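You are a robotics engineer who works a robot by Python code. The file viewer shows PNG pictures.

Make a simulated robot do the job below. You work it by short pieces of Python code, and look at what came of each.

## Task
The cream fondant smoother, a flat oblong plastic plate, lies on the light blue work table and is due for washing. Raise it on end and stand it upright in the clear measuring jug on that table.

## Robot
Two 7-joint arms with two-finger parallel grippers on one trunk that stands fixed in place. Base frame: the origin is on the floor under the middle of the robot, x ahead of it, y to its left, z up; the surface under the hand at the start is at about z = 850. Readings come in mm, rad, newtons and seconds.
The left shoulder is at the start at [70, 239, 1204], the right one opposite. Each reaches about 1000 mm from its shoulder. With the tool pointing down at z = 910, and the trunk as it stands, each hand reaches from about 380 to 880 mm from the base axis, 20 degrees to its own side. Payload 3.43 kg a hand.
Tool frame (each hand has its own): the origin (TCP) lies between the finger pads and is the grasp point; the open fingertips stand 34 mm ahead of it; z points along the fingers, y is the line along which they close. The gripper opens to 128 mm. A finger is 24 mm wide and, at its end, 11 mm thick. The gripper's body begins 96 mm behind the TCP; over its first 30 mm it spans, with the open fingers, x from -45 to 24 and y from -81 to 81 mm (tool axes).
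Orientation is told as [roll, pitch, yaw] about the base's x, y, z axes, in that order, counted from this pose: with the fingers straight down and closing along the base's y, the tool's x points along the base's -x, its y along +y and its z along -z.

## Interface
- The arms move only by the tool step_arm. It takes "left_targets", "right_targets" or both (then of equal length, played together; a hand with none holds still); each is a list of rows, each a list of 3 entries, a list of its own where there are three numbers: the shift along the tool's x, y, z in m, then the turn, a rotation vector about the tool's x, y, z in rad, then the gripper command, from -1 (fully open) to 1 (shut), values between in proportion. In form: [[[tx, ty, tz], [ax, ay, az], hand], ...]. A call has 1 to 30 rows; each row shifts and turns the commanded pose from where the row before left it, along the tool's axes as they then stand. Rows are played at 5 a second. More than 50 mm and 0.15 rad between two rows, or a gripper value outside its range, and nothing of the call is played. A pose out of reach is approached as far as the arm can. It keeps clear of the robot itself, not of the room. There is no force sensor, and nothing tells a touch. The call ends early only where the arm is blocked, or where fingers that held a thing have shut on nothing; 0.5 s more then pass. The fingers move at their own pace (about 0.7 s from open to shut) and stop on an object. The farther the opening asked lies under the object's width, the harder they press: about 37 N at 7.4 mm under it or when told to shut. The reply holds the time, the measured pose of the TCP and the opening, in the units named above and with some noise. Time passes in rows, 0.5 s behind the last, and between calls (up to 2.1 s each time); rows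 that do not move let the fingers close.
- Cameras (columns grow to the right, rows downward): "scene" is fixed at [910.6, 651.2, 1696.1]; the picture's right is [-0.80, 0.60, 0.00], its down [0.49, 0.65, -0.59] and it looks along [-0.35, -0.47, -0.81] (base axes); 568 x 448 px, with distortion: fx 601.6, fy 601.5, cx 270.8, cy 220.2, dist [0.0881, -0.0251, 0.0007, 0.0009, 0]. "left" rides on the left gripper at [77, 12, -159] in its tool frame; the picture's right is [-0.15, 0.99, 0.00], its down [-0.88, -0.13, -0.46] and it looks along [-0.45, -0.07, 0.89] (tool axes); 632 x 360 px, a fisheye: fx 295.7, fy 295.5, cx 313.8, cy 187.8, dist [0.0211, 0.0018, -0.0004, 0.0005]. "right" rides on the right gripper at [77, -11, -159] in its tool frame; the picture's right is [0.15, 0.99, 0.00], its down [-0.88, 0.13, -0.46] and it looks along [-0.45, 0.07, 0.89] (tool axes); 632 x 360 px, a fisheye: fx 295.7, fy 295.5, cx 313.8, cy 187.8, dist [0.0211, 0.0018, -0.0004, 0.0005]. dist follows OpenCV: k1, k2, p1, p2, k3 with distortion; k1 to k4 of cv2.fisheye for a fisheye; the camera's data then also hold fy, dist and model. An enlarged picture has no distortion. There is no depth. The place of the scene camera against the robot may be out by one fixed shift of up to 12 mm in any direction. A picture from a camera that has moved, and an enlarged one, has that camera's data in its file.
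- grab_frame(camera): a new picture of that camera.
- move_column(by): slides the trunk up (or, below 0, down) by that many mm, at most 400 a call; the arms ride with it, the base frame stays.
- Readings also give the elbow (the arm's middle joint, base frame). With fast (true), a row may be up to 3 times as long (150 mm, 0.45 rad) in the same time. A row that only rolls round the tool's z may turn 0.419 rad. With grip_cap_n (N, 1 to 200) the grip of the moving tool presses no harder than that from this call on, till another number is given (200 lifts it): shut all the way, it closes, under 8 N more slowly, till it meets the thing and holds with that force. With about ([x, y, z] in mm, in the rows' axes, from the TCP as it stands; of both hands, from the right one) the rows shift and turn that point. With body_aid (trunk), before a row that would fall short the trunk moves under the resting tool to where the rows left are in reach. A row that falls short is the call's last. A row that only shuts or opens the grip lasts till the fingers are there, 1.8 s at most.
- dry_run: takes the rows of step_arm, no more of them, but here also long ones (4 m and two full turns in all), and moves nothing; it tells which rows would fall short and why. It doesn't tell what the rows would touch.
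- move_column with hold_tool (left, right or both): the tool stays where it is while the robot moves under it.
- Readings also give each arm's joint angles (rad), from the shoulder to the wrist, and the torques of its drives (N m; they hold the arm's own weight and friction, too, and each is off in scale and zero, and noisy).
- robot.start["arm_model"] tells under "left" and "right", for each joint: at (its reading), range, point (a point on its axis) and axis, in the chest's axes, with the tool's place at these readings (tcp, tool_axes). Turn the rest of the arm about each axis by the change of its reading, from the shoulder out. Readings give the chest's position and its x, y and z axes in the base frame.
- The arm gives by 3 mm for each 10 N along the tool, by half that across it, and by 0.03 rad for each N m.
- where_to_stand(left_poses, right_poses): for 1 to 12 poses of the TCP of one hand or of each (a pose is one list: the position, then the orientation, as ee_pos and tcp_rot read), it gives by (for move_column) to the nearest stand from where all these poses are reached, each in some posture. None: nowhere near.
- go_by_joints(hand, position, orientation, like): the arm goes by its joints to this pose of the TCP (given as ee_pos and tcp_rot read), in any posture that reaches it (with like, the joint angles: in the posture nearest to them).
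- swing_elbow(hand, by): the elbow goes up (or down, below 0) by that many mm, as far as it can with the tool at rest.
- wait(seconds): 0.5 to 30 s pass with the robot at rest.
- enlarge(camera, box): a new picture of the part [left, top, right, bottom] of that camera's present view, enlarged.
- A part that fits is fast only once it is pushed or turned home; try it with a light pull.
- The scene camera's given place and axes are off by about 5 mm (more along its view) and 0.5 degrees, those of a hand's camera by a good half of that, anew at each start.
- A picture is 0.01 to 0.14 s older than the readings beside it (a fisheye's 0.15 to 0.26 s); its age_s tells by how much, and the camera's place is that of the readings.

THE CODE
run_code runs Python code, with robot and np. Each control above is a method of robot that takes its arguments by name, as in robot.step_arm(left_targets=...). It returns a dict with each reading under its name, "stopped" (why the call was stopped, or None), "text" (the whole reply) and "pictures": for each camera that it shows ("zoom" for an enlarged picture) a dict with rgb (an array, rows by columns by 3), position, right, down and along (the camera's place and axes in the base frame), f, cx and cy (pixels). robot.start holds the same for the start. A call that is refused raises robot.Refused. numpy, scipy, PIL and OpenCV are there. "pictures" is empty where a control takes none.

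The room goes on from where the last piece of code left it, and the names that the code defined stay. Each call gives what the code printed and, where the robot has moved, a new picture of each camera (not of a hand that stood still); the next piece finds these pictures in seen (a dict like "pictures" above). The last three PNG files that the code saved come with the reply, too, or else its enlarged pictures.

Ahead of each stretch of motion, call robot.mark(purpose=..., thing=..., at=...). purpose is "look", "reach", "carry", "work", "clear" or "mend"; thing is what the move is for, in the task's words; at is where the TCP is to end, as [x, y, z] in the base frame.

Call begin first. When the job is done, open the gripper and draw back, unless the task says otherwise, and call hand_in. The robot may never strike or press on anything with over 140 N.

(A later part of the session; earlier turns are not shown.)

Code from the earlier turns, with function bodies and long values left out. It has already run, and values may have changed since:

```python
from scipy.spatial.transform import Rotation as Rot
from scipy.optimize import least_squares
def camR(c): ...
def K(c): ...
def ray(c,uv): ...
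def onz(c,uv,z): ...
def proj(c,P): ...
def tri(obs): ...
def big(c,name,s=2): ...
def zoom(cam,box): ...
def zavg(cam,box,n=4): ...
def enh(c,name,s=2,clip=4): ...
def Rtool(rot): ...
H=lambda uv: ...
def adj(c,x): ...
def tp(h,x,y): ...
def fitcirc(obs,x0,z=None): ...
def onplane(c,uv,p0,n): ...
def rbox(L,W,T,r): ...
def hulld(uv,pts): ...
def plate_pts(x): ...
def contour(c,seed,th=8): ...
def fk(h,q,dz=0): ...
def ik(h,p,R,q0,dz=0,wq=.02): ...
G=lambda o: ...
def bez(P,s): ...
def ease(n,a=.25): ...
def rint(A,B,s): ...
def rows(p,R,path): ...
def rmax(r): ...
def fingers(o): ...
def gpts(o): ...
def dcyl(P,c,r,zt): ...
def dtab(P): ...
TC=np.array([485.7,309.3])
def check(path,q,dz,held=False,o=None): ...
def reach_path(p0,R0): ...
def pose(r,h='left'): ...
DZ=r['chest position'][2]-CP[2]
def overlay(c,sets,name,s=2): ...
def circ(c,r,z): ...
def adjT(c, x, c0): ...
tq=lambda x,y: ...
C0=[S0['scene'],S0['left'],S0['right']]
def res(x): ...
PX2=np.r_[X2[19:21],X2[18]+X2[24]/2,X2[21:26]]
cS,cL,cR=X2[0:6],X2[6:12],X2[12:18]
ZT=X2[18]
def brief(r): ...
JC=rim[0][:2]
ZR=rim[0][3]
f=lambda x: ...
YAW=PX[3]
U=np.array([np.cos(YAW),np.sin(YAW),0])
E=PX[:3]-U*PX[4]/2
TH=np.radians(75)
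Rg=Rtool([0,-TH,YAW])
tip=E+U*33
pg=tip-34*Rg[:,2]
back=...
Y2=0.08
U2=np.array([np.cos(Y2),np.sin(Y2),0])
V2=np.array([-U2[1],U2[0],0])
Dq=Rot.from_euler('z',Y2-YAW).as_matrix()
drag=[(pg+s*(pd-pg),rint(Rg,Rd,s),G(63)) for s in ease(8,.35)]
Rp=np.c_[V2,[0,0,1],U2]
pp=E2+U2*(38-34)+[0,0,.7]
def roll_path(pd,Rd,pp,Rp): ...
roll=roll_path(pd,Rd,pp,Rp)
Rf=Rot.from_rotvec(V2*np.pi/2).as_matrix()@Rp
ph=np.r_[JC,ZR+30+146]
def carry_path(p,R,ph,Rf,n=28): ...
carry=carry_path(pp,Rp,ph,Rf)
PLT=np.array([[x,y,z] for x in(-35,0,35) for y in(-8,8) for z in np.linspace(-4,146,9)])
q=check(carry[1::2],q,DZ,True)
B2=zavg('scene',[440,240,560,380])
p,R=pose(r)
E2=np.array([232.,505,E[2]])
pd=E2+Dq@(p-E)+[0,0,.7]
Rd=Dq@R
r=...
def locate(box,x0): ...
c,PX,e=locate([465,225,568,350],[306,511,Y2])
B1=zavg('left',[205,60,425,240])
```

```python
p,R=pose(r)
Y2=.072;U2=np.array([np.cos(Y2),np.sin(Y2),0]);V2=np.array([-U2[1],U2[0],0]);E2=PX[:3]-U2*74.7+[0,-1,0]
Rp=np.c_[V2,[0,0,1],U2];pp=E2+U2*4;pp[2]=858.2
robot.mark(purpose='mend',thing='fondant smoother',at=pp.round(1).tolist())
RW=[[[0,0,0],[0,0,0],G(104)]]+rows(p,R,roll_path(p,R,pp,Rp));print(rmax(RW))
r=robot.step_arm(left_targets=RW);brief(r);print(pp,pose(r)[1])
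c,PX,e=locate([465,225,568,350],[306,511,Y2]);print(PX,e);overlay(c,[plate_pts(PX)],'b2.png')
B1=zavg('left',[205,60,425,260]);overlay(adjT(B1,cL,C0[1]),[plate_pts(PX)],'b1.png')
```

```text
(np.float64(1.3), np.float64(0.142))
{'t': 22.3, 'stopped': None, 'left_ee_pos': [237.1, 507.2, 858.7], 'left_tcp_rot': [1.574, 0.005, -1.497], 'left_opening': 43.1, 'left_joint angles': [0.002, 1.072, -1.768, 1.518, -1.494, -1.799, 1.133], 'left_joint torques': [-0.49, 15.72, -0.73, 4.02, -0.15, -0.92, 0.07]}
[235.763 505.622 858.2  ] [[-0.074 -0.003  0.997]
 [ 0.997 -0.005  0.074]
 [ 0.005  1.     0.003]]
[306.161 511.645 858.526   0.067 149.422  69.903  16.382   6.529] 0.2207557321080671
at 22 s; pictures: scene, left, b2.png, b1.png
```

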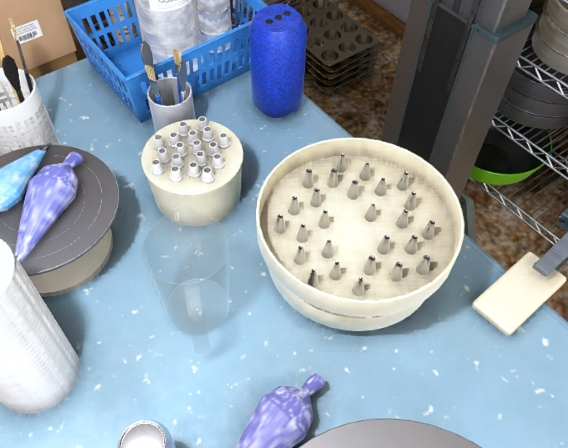

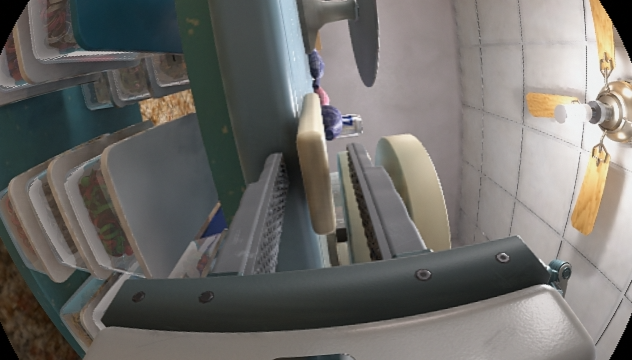

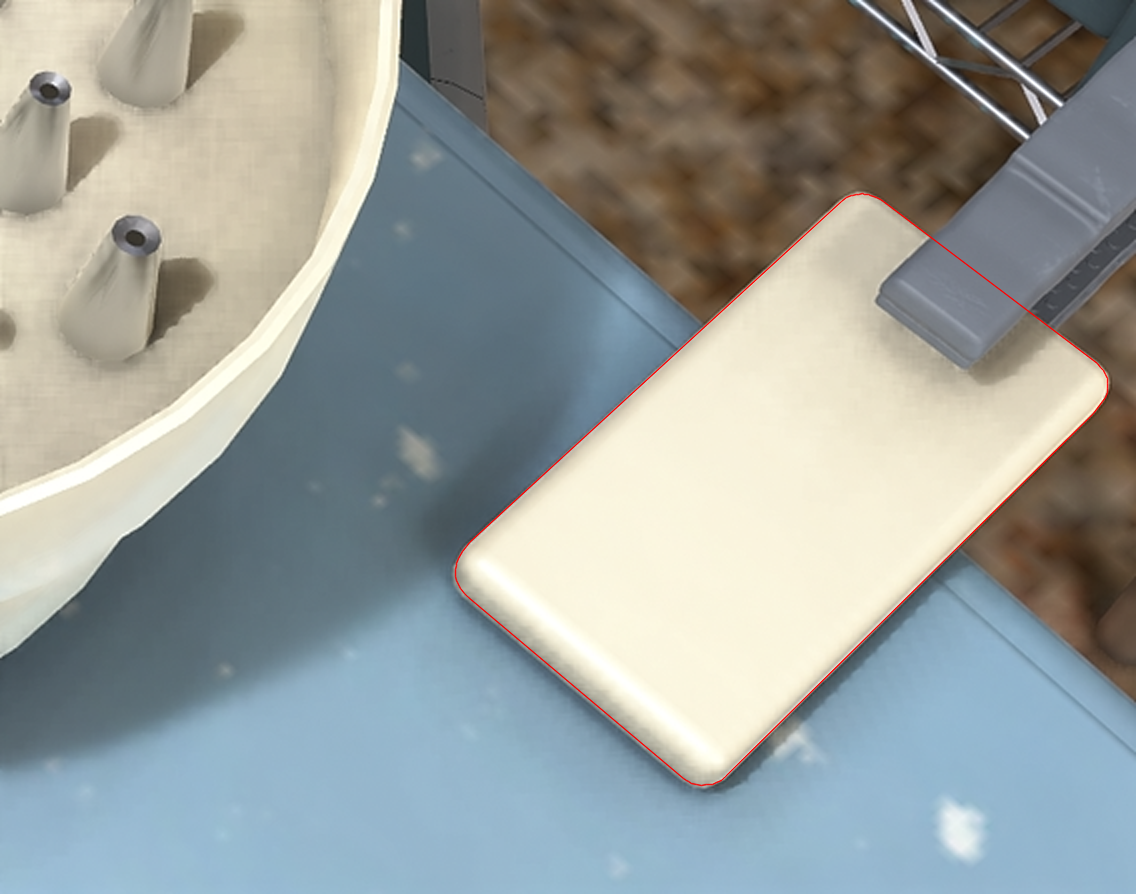

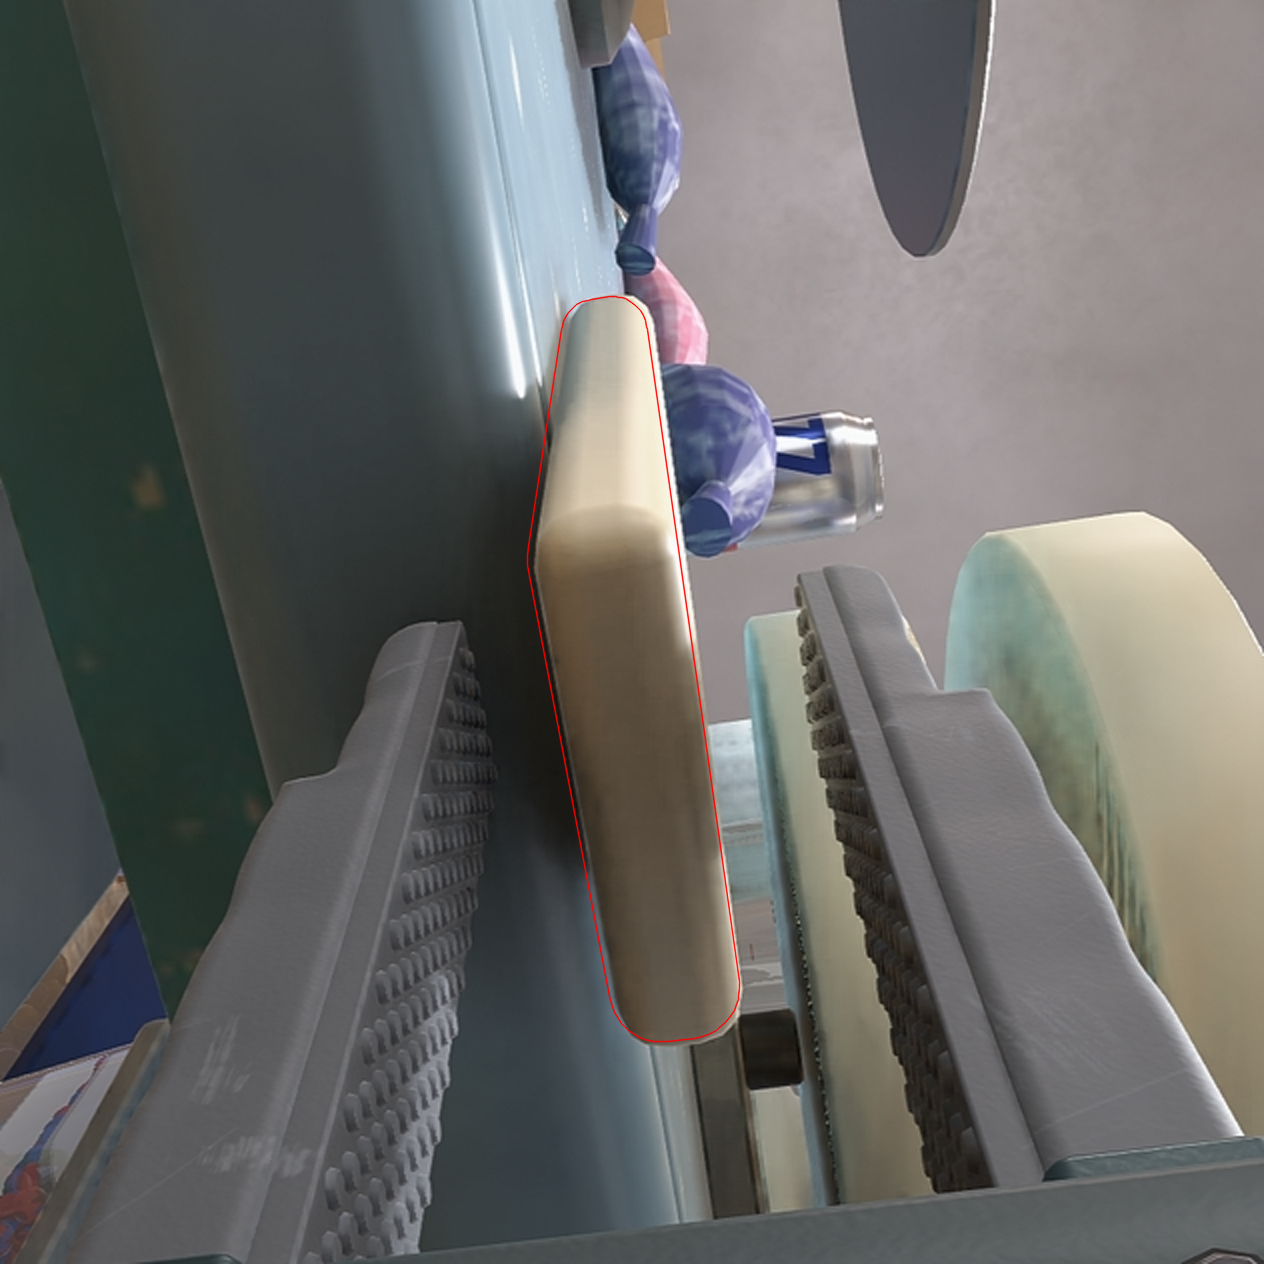

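```python
robot.mark(purpose='mend',thing='fondant smoother',at=pp.round(1).tolist())
r=robot.step_arm(left_targets=[[[0,0,0],[0,0,0],1]]);brief(r)
pG,RG=pose(r);assert 11<r['left_opening']<19
p1=pG+[-2,8,55]
robot.mark(purpose='carry',thing='fondant smoother',at=p1.round(1).tolist())
r=robot.step_arm(left_targets=rows(pG,RG,[(pG+s*(p1-pG),RG,1) for s in ease(4,.4)]));brief(r)
PT=(plate_pts(PX)-pG)@RG;print(PT.min(0),PT.max(0))
p,R=pose(r)
B1=zavg('left',[205,60,425,260]);B2=zavg('scene',[455,200,568,350])
overlay(adjT(B1,cL,C0[1]),[PT@R.T+p],'b1.png');overlay(adj(B2,cS),[PT@R.T+p],'b2.png')
Rf=Rot.from_rotvec(V2*np.pi/2).as_matrix()@Rp;ph=np.r_[JC,ZR+28+PT[:,2].max()]
carry=[(bez([p,p+[25,45,140],[490,590,1200],[ph[0]-10,ph[1]+35,1250],ph],s),rint(R,Rf,np.clip((s-.03)/.87,0,1)),1) for s in ease(27)]
check(carry[::2],np.array(r['left_joint angles']),DZ,True)
CR=rows(p,R,carry);print(rmax(CR),robot.dry_run(left_targets=CR)['text'])
```

```text
{'t': 23.1, 'stopped': None, 'left_ee_pos': [236.1, 505.0, 858.0], 'left_tcp_rot': [1.572, 0.004, -1.497], 'left_opening': 14.8, 'left_joint angles': [0.002, 1.072, -1.768, 1.52, -1.494, -1.799, 1.133], 'left_joint torques': [-1.2, 15.21, -0.86, 3.88, -0.17, -0.82, 0.05]}
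{'t': 24.4, 'stopped': None, 'left_ee_pos': [235.1, 513.2, 913.7], 'left_tcp_rot': [1.569, 0.003, -1.498], 'left_opening': 14.8, 'left_joint angles': [-0.003, 1.201, -1.765, 1.707, -1.534, -1.801, 1.07], 'left_joint torques': [-1.24, 15.94, -0.55, 3.98, -0.37, -1.11, 0.11]}
[-33.975  -7.934  -4.552] [ 36.878   8.806 145.268]
[235. 514. 916.] tray 56 tab 20 jug 360 [ 0.    1.21 -1.76  1.71 -1.53 -1.8   1.07] 0.0 [  65.  629. 1220.]
[240. 519. 932.] tray 59 tab 36 jug 360 [ 0.01  1.25 -1.76  1.77 -1.54 -1.78  1.06] 0.0 [  66.  637. 1238.]
[254. 528. 965.] tray 61 tab 65 jug 355 [ 0.04  1.39 -1.76  1.93 -1.5  -1.65  1.04] 0.0 [  69.  656. 1293.]
[ 288.  536. 1013.] tray 58 tab 109 jug 338 [ 0.1   1.59 -1.7   2.15 -1.38 -1.4   1.01] 0.0 [  69.  669. 1379.]
[ 340.  533. 1064.] tray 48 tab 143 jug 305 [ 0.16  1.79 -1.51  2.34 -1.11 -1.06  0.91] 0.0 [  64.  665. 1464.]
[ 402.  516. 1110.] tray 38 tab 167 jug 259 [ 0.07  1.91 -1.08  2.44 -0.57 -0.78  0.66] 0.0 [  78.  653. 1519.]
[ 470.  482. 1149.] tray 45 tab 188 jug 203 [-0.39  2.19 -0.45  2.43 -0.13 -0.67  0.7 ] 0.0 [ 188.  598. 1609.]
[ 539.  436. 1180.] tray 59 tab 204 jug 141 [-0.55  2.55 -0.22  2.28  0.16 -0.39  0.85] 0.0 [ 283.  485. 1685.]
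[ 604.  380. 1201.] tray 72 tab 214 jug 82 [-0.64  2.57  0.11  2.05  1.5  -0.4  -0.33] 0.2 [ 312.  470. 1674.]
[ 659.  321. 1212.] tray 87 tab 218 jug 49 [-0.83  2.57  0.46  1.77  1.96 -0.76 -0.72] 0.0 [ 362.  461. 1628.]
[ 700.  269. 1212.] tray 93 tab 215 jug 46 [-1.14  2.57  0.93  1.46  1.95 -1.21 -0.79] 0.1 [ 418.  451. 1541.]
[ 719.  239. 1204.] tray 97 tab 207 jug 39 [-1.15  2.57  0.95  1.46  1.97 -1.15 -0.79] 27.3 [ 420.  451. 1537.]
[ 725.  228. 1196.] tray 98 tab 199 jug 31 [-1.15  2.57  0.94  1.48  1.96 -1.1  -0.77] 36.2 [ 420.  451. 1537.]
[ 726.  225. 1192.] tray 98 tab 196 jug 27 [-1.15  2.57  0.93  1.49  1.96 -1.09 -0.76] 38.3 [ 420.  451. 1536.]
(np.float64(44.5), np.float64(0.089)) every row is in reach
at 24 s; pictures: scene, left, b1.png, b2.png
```

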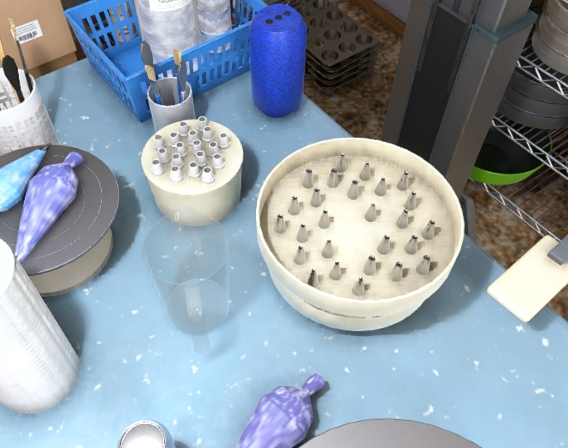

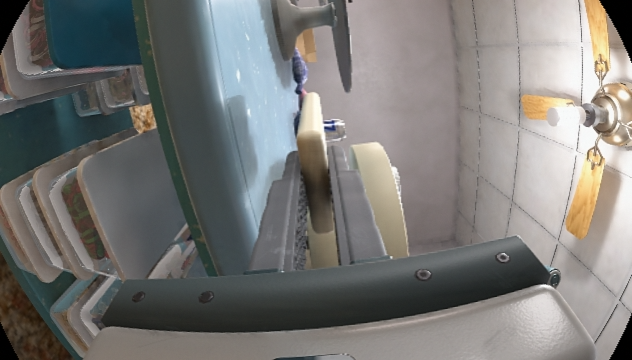

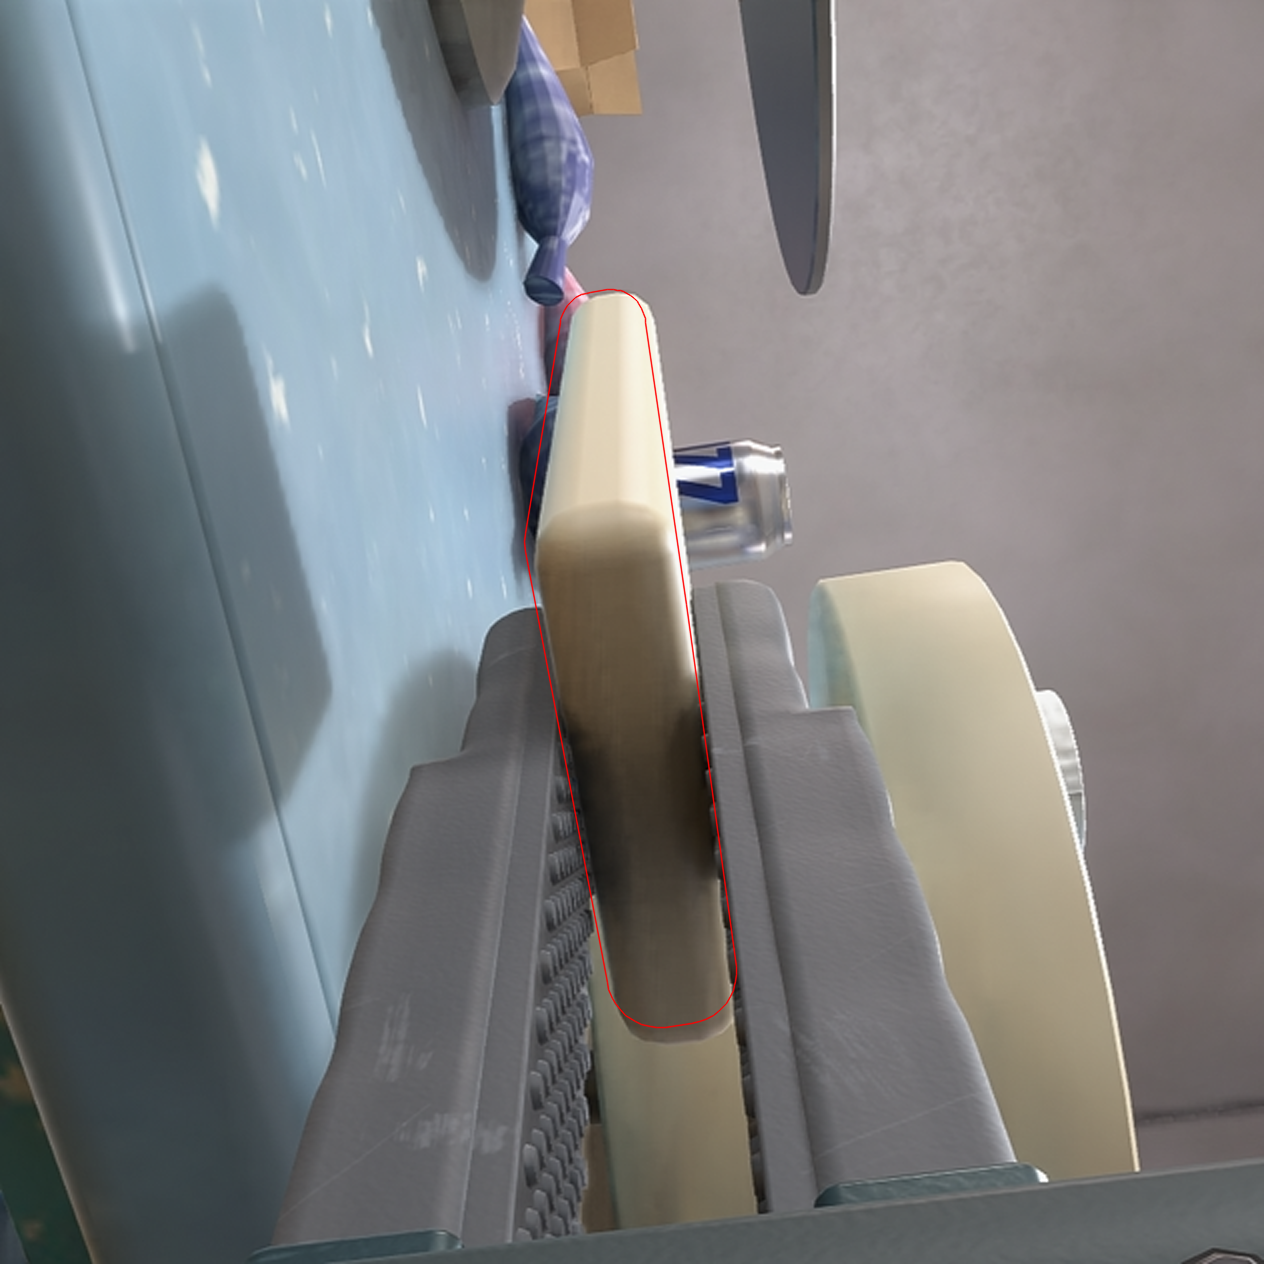

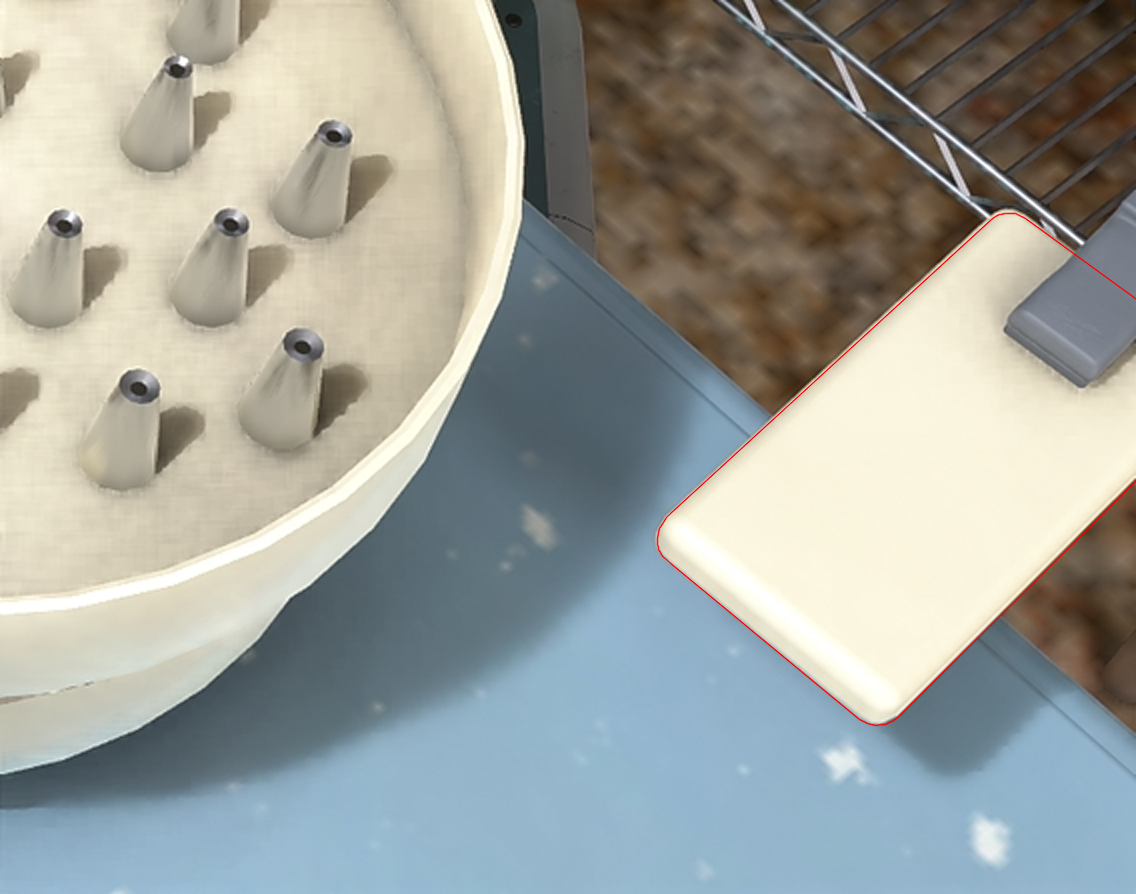

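```python
def mk(dy,n=27):
    out=[]
    for s in ease(n):
        Ry=Rot.from_euler('z',dy*np.sin(min(1,s/.5)*np.pi/2)).as_matrix()
        out.append((bez([p,p+[30,15,130],[490,560,1200],[ph[0]-10,ph[1]+35,1250],ph],s),Ry@rint(R,Rf,np.clip((s-.03)/.87,0,1)),1))
    return out
for dy in (.25,.4):
    print(dy);ca=mk(dy);check(ca,np.array(r['left_joint angles']),DZ,True)
    print('turntable',min(dcyl(PLT@b.T+a,np.array([760,675]),180,1000) for a,b,g in ca))
    CR=rows(p,R,ca+[(ph-[0,0,193],ca[-1][1],1)]);print(rmax(CR[:-1]),robot.dry_run(left_targets=CR)['text'])
```

```text
0.25
[236. 513. 916.] tray 56 tab 20 jug 360 [ 0.    1.21 -1.76  1.72 -1.53 -1.8   1.07] 0.0 [  65.  629. 1220.]
[237. 514. 921.] tray 57 tab 25 jug 360 [ 0.    1.22 -1.76  1.74 -1.53 -1.8   1.06] 0.0 [  65.  631. 1224.]
[240. 515. 931.] tray 58 tab 34 jug 359 [ 0.01  1.24 -1.76  1.78 -1.52 -1.79  1.04] 0.0 [  66.  635. 1233.]
[246. 517. 945.] tray 59 tab 46 jug 357 [ 0.02  1.29 -1.76  1.87 -1.48 -1.75  1.02] 0.0 [  68.  643. 1253.]
[255. 519. 962.] tray 61 tab 62 jug 354 [ 0.04  1.35 -1.75  1.97 -1.44 -1.69  0.98] 0.0 [  70.  652. 1279.]
[269. 520. 984.] tray 61 tab 82 jug 347 [ 0.07  1.43 -1.74  2.09 -1.36 -1.62  0.94] 0.0 [  72.  660. 1312.]
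[ 290.  520. 1009.] tray 61 tab 105 jug 337 [ 0.11  1.52 -1.7   2.23 -1.25 -1.51  0.88] 0.0 [  73.  667. 1350.]
[ 314.  518. 1035.] tray 57 tab 125 jug 324 [ 0.17  1.61 -1.64  2.35 -1.08 -1.39  0.81] 0.0 [  72.  669. 1387.]
[ 342.  513. 1060.] tray 50 tab 139 jug 307 [ 0.23  1.68 -1.54  2.45 -0.86 -1.27  0.71] 0.0 [  69.  670. 1417.]
[ 372.  506. 1084.] tray 44 tab 152 jug 287 [ 0.31  1.73 -1.41  2.51 -0.59 -1.15  0.58] 3.8 [  66.  668. 1437.]
[ 404.  495. 1106.] tray 43 tab 164 jug 263 [ 0.39  1.74 -1.26  2.51 -0.25 -1.02  0.41] 14.4 [  64.  668. 1445.]
[ 438.  480. 1127.] tray 42 tab 175 jug 236 [ 0.5   1.68 -1.08  2.51  0.21 -1.05  0.13] 13.1 [  76.  669. 1427.]
[ 472.  463. 1146.] tray 46 tab 185 jug 207 [ 0.63  1.55 -0.96  2.51  0.51 -1.26 -0.07] 0.0 [ 107.  668. 1385.]
[ 506.  443. 1163.] tray 52 tab 194 jug 176 [ 0.78  1.4  -0.9   2.43  0.75 -1.42 -0.22] 0.0 [ 153.  658. 1348.]
[ 540.  420. 1178.] tray 59 tab 202 jug 144 [ 0.91  1.25 -0.88  2.33  0.9  -1.57 -0.3 ] 0.0 [ 208.  639. 1322.]
[ 573.  395. 1191.] tray 66 tab 208 jug 112 [ 1.02  1.11 -0.89  2.2   0.99 -1.7  -0.35] 0.0 [ 262.  613. 1309.]
[ 604.  368. 1200.] tray 74 tab 213 jug 82 [ 1.1   0.99 -0.9   2.07  1.06 -1.79 -0.39] 0.0 [ 310.  583. 1304.]
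[ 633.  341. 1207.] tray 80 tab 216 jug 58 [ 1.17  0.87 -0.92  1.92  1.12 -1.85 -0.42] 0.0 [ 352.  550. 1306.]
[ 659.  314. 1212.] tray 83 tab 217 jug 49 [ 1.23  0.76 -0.94  1.76  1.16 -1.9  -0.45] 0.0 [ 387.  516. 1310.]
[ 682.  288. 1213.] tray 86 tab 217 jug 48 [ 1.27  0.66 -0.96  1.61  1.19 -1.93 -0.48] 0.0 [ 415.  483. 1316.]
[ 700.  266. 1212.] tray 87 tab 215 jug 46 [ 1.3   0.58 -0.97  1.45  1.22 -1.95 -0.52] 0.0 [ 437.  451. 1322.]
[ 712.  249. 1208.] tray 88 tab 212 jug 43 [ 1.32  0.52 -0.98  1.34  1.23 -1.96 -0.55] 0.0 [ 450.  428. 1326.]
[ 719.  238. 1204.] tray 91 tab 207 jug 39 [ 1.33  0.49 -0.99  1.31  1.22 -1.95 -0.56] 0.0 [ 455.  416. 1326.]
[ 723.  231. 1199.] tray 93 tab 203 jug 34 [ 1.33  0.47 -0.99  1.29  1.21 -1.94 -0.56] 0.0 [ 458.  410. 1324.]
[ 725.  227. 1196.] tray 92 tab 199 jug 31 [ 1.32  0.46 -1.    1.28  1.21 -1.93 -0.56] 0.0 [ 459.  406. 1323.]
[ 726.  226. 1193.] tray 92 tab 197 jug 28 [ 1.32  0.46 -1.    1.28  1.2  -1.93 -0.56] 0.0 [ 459.  405. 1322.]
[ 726.  225. 1192.] tray 92 tab 196 jug 27 [ 1.32  0.46 -1.    1.28  1.2  -1.93 -0.56] 0.0 [ 460.  405. 1322.]
turntable 80.1147855245639
(np.float64(43.5), np.float64(0.094)) left hand would fall short: row 10, 11, 12, 13, 14, 15, 16, 17, 18, 19, 20, 21, 22, 23, 24, 25 (row 10: joint 4 at its end (1 is at the shoulder); short by 8.0 mm and 0.017 rad; another posture of the arm reaches the last pose; with body_aid the robot looks for a place from which the rows are in reach)
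0.4
[236. 513. 916.] tray 56 tab 20 jug 360 [-0.    1.21 -1.76  1.72 -1.53 -1.8   1.07] 0.0 [  65.  629. 1220.]
[237. 514. 921.] tray 58 tab 25 jug 361 [ 0.    1.22 -1.76  1.74 -1.52 -1.8   1.06] 0.0 [  65.  631. 1224.]
[240. 515. 931.] tray 60 tab 34 jug 360 [ 0.01  1.24 -1.76  1.79 -1.5  -1.8   1.04] 0.0 [  66.  634. 1232.]
[246. 517. 945.] tray 63 tab 46 jug 360 [ 0.02  1.28 -1.75  1.88 -1.46 -1.77  1.  ] 0.0 [  68.  642. 1250.]
[255. 519. 962.] tray 66 tab 62 jug 358 [ 0.04  1.34 -1.74  1.99 -1.4  -1.72  0.96] 0.0 [  70.  650. 1274.]
[269. 520. 984.] tray 70 tab 82 jug 353 [ 0.07  1.42 -1.73  2.12 -1.31 -1.66  0.91] 0.0 [  73.  658. 1304.]
[ 290.  520. 1009.] tray 72 tab 105 jug 346 [ 0.11  1.5  -1.69  2.26 -1.18 -1.57  0.85] 0.0 [  75.  665. 1338.]
[ 314.  518. 1035.] tray 68 tab 125 jug 335 [ 0.18  1.57 -1.63  2.39 -0.99 -1.48  0.77] 0.0 [  75.  669. 1370.]
[ 342.  513. 1060.] tray 60 tab 139 jug 320 [ 0.26  1.63 -1.53  2.49 -0.75 -1.4   0.66] 0.0 [  74.  670. 1395.]
[ 372.  506. 1084.] tray 56 tab 152 jug 301 [ 0.37  1.66 -1.45  2.51 -0.52 -1.27  0.58] 14.8 [  72.  670. 1410.]
[ 404.  495. 1106.] tray 55 tab 164 jug 278 [ 0.52  1.67 -1.33  2.51 -0.15 -1.16  0.39] 25.4 [  73.  670. 1415.]
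[ 438.  480. 1127.] tray 54 tab 175 jug 252 [ 0.7   1.59 -1.21  2.51  0.3  -1.26  0.14] 20.6 [  95.  669. 1392.]
[ 472.  463. 1146.] tray 54 tab 185 jug 222 [ 0.83  1.47 -1.13  2.51  0.53 -1.45  0.04] 3.1 [ 135.  663. 1364.]
[ 506.  443. 1163.] tray 57 tab 194 jug 189 [ 0.95  1.35 -1.07  2.44  0.73 -1.56 -0.05] 0.0 [ 180.  652. 1344.]
[ 540.  420. 1178.] tray 62 tab 202 jug 155 [ 1.05  1.22 -1.04  2.32  0.88 -1.66 -0.12] 0.0 [ 229.  633. 1331.]
[ 573.  395. 1191.] tray 69 tab 208 jug 120 [ 1.13  1.1  -1.03  2.2   0.99 -1.74 -0.17] 0.0 [ 277.  609. 1324.]
[ 604.  368. 1200.] tray 75 tab 213 jug 88 [ 1.2   0.98 -1.03  2.06  1.07 -1.8  -0.2 ] 0.0 [ 320.  581. 1323.]
[ 633.  341. 1207.] tray 78 tab 216 jug 61 [ 1.25  0.87 -1.03  1.91  1.13 -1.85 -0.24] 0.0 [ 358.  550. 1324.]
[ 659.  314. 1212.] tray 80 tab 217 jug 49 [ 1.29  0.77 -1.04  1.76  1.18 -1.88 -0.27] 0.0 [ 390.  518. 1327.]
[ 682.  288. 1213.] tray 83 tab 217 jug 48 [ 1.32  0.68 -1.04  1.6   1.23 -1.9  -0.31] 0.0 [ 416.  486. 1331.]
[ 700.  266. 1212.] tray 84 tab 215 jug 46 [ 1.34  0.59 -1.04  1.45  1.26 -1.92 -0.36] 0.0 [ 436.  456. 1335.]
[ 712.  249. 1208.] tray 86 tab 212 jug 43 [ 1.36  0.53 -1.05  1.34  1.28 -1.92 -0.39] 0.0 [ 449.  434. 1337.]
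[ 719.  238. 1204.] tray 89 tab 207 jug 39 [ 1.36  0.5  -1.06  1.31  1.27 -1.91 -0.39] 0.0 [ 454.  422. 1337.]
[ 723.  231. 1199.] tray 90 tab 203 jug 34 [ 1.36  0.49 -1.06  1.29  1.26 -1.9  -0.4 ] 0.0 [ 457.  416. 1336.]
[ 725.  227. 1196.] tray 90 tab 199 jug 31 [ 1.36  0.48 -1.07  1.28  1.26 -1.89 -0.4 ] 0.0 [ 459.  412. 1334.]
[ 726.  226. 1193.] tray 89 tab 197 jug 28 [ 1.35  0.48 -1.07  1.28  1.26 -1.89 -0.4 ] 0.0 [ 459.  411. 1333.]
[ 726.  225. 1192.] tray 89 tab 196 jug 27 [ 1.35  0.47 -1.07  1.28  1.26 -1.89 -0.4 ] 0.0 [ 459.  410. 1333.]
turntable 81.63101410208135
(np.float64(43.5), np.float64(0.102)) left hand would fall short: row 10, 11, 12, 13, 14, 15, 16, 17, 18, 19, 20, 21, 22, 23, 24, 25, 26, 27, 28 (row 10: joint 4 at its end (1 is at the shoulder); short by 29.0 mm and 0.07 rad; another posture of the arm reaches the last pose; with body_aid the robot looks for a place from which the rows are in reach)
at 24 s; pictures: scene
```

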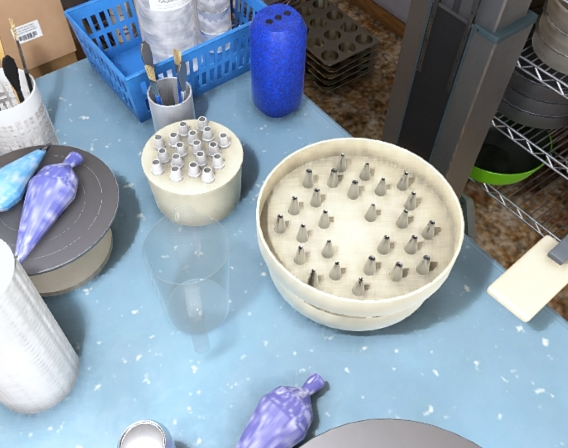

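```python
def mk(dy,a,b,n=28):
    out=[]
    for s in ease(n):
        Ry=Rot.from_euler('z',dy*np.sin(min(1,s/.5)*np.pi/2)).as_matrix()
        out.append((bez([p,p+a,b,[ph[0]-5,ph[1]+40,1250],ph],s),Ry@rint(R,Rf,np.clip((s-.03)/.87,0,1)),1))
    return out
cands=[]
for dy in (.15,.25,.35):
  for a,b in (([70,30,120],[520,570,1200]),([100,40,110],[530,570,1200]),([110,20,120],[560,540,1200])):
    ca=mk(dy,np.array(a),b);q=np.array(r['left_joint angles']);Q=[];el=[];tr_=[];tt_=[];tb=[]
    for P_,R_,g in ca:
        q,e=ik('left',P_,R_,q,DZ);Q.append(q);el.append(fk('left',q,DZ)[2][3][2]);W=np.vstack([gpts(16),PLT])@R_.T+P_
        tr_.append(dcyl(W,TC,151,998));tt_.append(dcyl(W,np.array([760,675]),180,1000));tb.append(dtab(W))
    Q=np.array(Q);CR=rows(p,R,ca+[(ph-[0,0,193],ca[-1][1],1)]);cands.append(ca)
    print(len(cands)-1,dy,a,b,'q4 %.2f el %.0f dq %.2f tray %.0f turn %.0f tab %.0f'%(Q[:,3].max(),max(el),np.abs(np.diff(Q,axis=0)).max(),min(tr_),min(tt_),min(tb)),rmax(CR[:-1]),robot.dry_run(left_targets=CR)['text'][:50])
```

```text
0 0.15 [70, 30, 120] [520, 570, 1200] q4 2.47 el 1448 dq 0.39 tray 43 turn 60 tab 46 (np.float64(41.0), np.float64(0.088)) every row is in reach
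1 0.15 [100, 40, 110] [530, 570, 1200] q4 2.44 el 1437 dq 0.38 tray 46 turn 49 tab 46 (np.float64(40.3), np.float64(0.088)) every row is in reach
2 0.15 [110, 20, 120] [560, 540, 1200] q4 2.45 el 1417 dq 0.37 tray 33 turn 50 tab 46 (np.float64(39.9), np.float64(0.088)) every row is in reach
3 0.25 [70, 30, 120] [520, 570, 1200] q4 2.50 el 1429 dq 0.36 tray 50 turn 60 tab 46 (np.float64(41.0), np.float64(0.091)) every row is in reach
4 0.25 [100, 40, 110] [530, 570, 1200] q4 2.46 el 1420 dq 0.35 tray 52 turn 49 tab 46 (np.float64(40.3), np.float64(0.091)) every row is in reach
5 0.25 [110, 20, 120] [560, 540, 1200] q4 2.47 el 1402 dq 0.34 tray 40 turn 49 tab 46 (np.float64(39.9), np.float64(0.091)) every row is in reach
6 0.35 [70, 30, 120] [520, 570, 1200] q4 2.51 el 1411 dq 0.34 tray 56 turn 60 tab 46 (np.float64(41.0), np.float64(0.096)) left hand would fall short: row 12 (row 12: joint 
7 0.35 [100, 40, 110] [530, 570, 1200] q4 2.48 el 1402 dq 0.32 tray 56 turn 50 tab 46 (np.float64(40.3), np.float64(0.096)) every row is in reach
8 0.35 [110, 20, 120] [560, 540, 1200] q4 2.49 el 1386 dq 0.32 tray 45 turn 50 tab 46 (np.float64(39.9), np.float64(0.096)) every row is in reach
at 24 s; pictures: scene
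```

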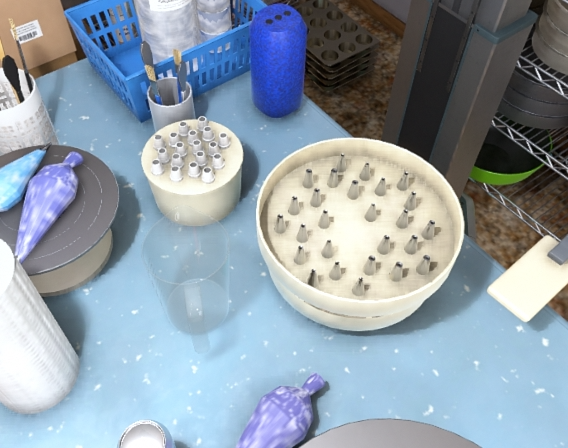

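```python
carry=cands[4];Rf=carry[-1][1]
robot.mark(purpose='carry',thing='fondant smoother',at=ph.round(1).tolist())
r=robot.step_arm(left_targets=rows(p,R,carry));brief(r)
p,R=pose(r)
B1=zavg('left',[205,60,425,260]);B2=zavg('scene',[70,80,290,360]);B3=zavg('right',[400,100,580,240])
sets=[PT@R.T+p,circ(JC,60,ZR),circ(JC,47.7,854)]
overlay(adjT(B1,cL,C0[1]),sets,'b1.png');overlay(adj(B2,cS),sets,'b2.png');overlay(adjT(B3,cR,C0[2]),sets,'b3.png')
```

```text
{'t': 30.9, 'stopped': None, 'left_ee_pos': [724.8, 224.5, 1194.1], 'left_tcp_rot': [0.008, -0.006, -1.254], 'left_opening': 14.8, 'left_joint angles': [1.447, 0.529, -1.25, 1.323, 1.391, -1.78, -0.496], 'left_joint torques': [24.21, 1.67, 5.99, 2.03, 0.19, -0.22, -0.01]}
at 31 s; pictures: scene, left, b1.png, b2.png, b3.png
```

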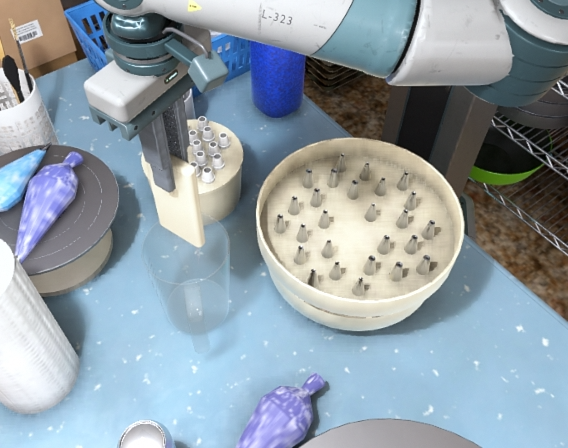

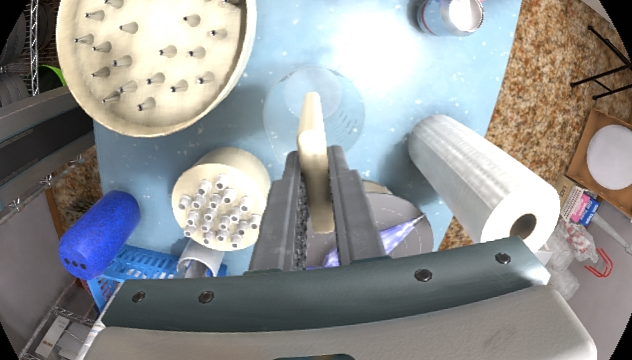

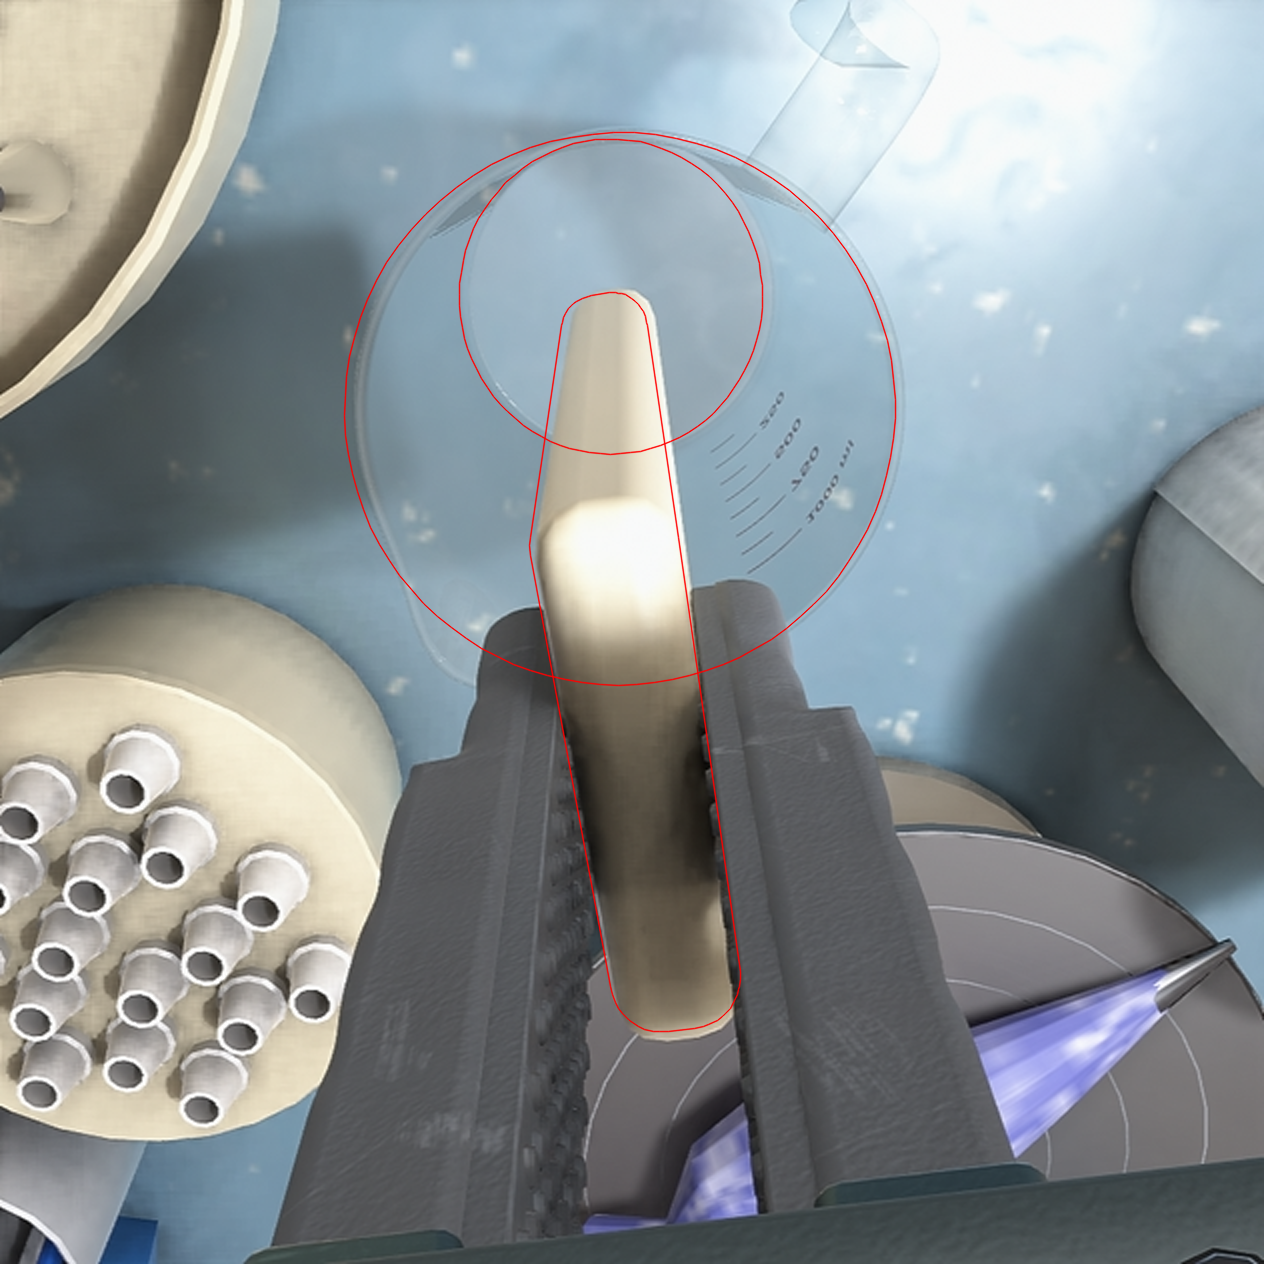

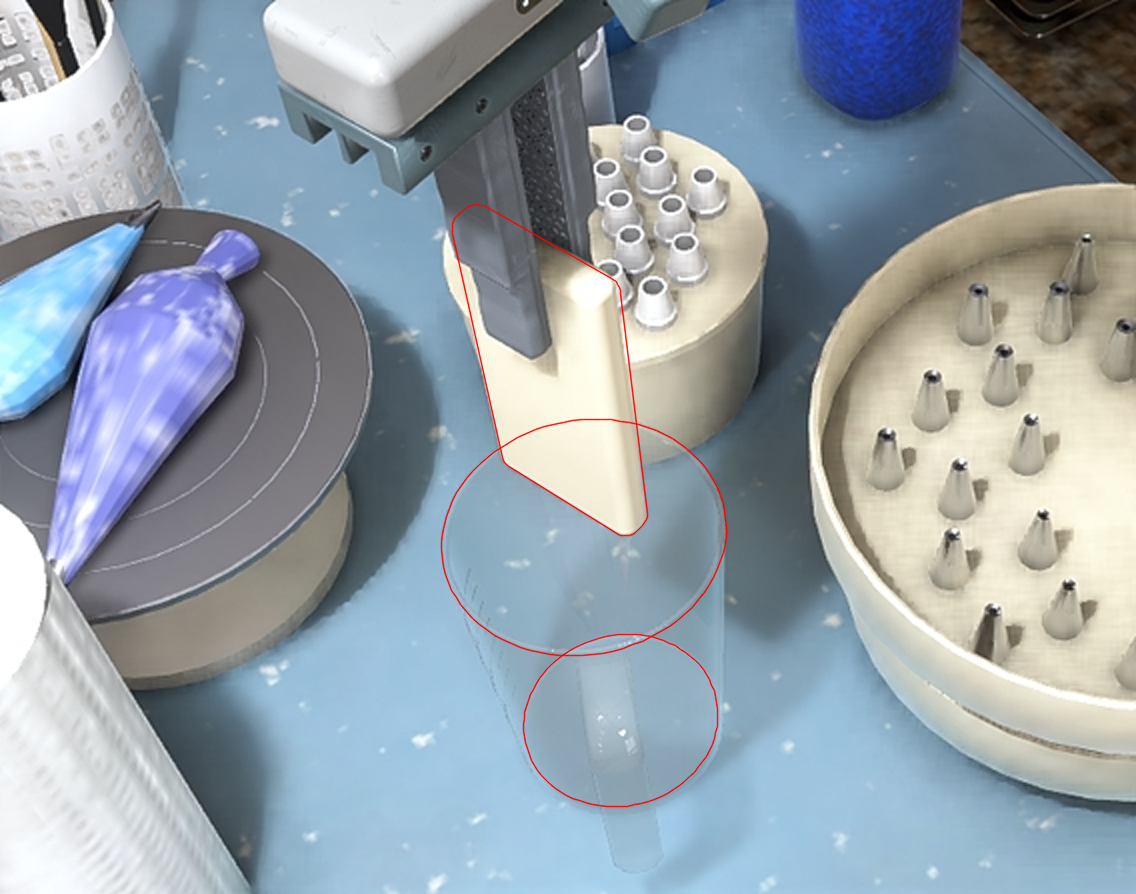

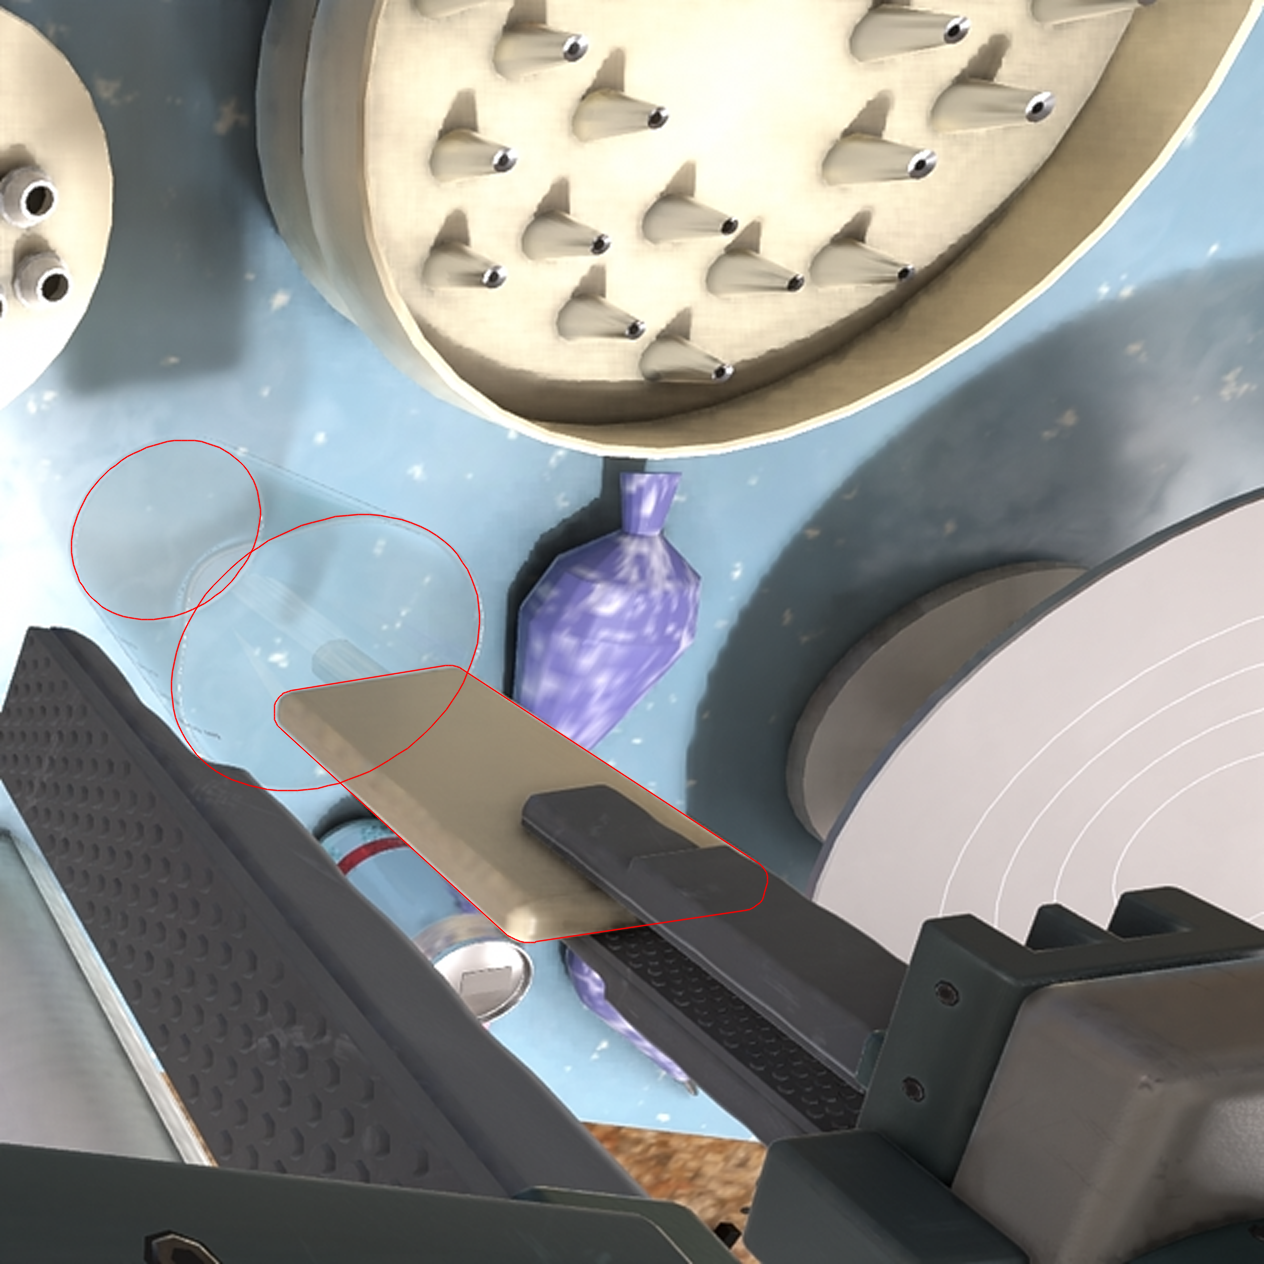

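```python
pf=np.r_[JC+[.8,.3],998.3]
robot.mark(purpose='carry',thing='fondant smoother',at=pf.round(1).tolist())
v=np.array([6,16,24,28,28,28,24,18,11,6,3,2.]);ss=np.cumsum(v)/v.sum()
r=robot.step_arm(left_targets=rows(p,R,[(np.r_[p[:2]+min(1,s*3)*(pf-p)[:2],p[2]+s*(pf-p)[2]],rint(R,Rf,min(1,s*3)),1) for s in ss]));brief(r)
p,R=pose(r)
B1=zavg('left',[205,40,425,280]);B2=zavg('scene',[120,190,260,360]);B3=zavg('right',[400,110,520,220])
sets=[PT@R.T+p,circ(JC,60,ZR),circ(JC,47.7,854)];print('lowest point',sets[0][:,2].min())
overlay(adjT(B1,cL,C0[1]),sets,'b1.png');overlay(adj(B2,cS),sets,'b2.png');overlay(adjT(B3,cR,C0[2]),sets,'b3.png')
```

```text
{'t': 33.7, 'stopped': None, 'left_ee_pos': [724.3, 226.8, 999.8], 'left_tcp_rot': [-0.006, 0.0, -1.249], 'left_opening': 14.8, 'left_joint angles': [1.199, 0.49, -1.321, 1.203, 1.241, -1.515, -0.567], 'left_joint torques': [22.75, 2.26, 5.48, 3.63, 0.03, -0.08, 0.09]}
lowest point 854.5212417717479
at 34 s; pictures: scene, left, b1.png, b2.png, b3.png
```

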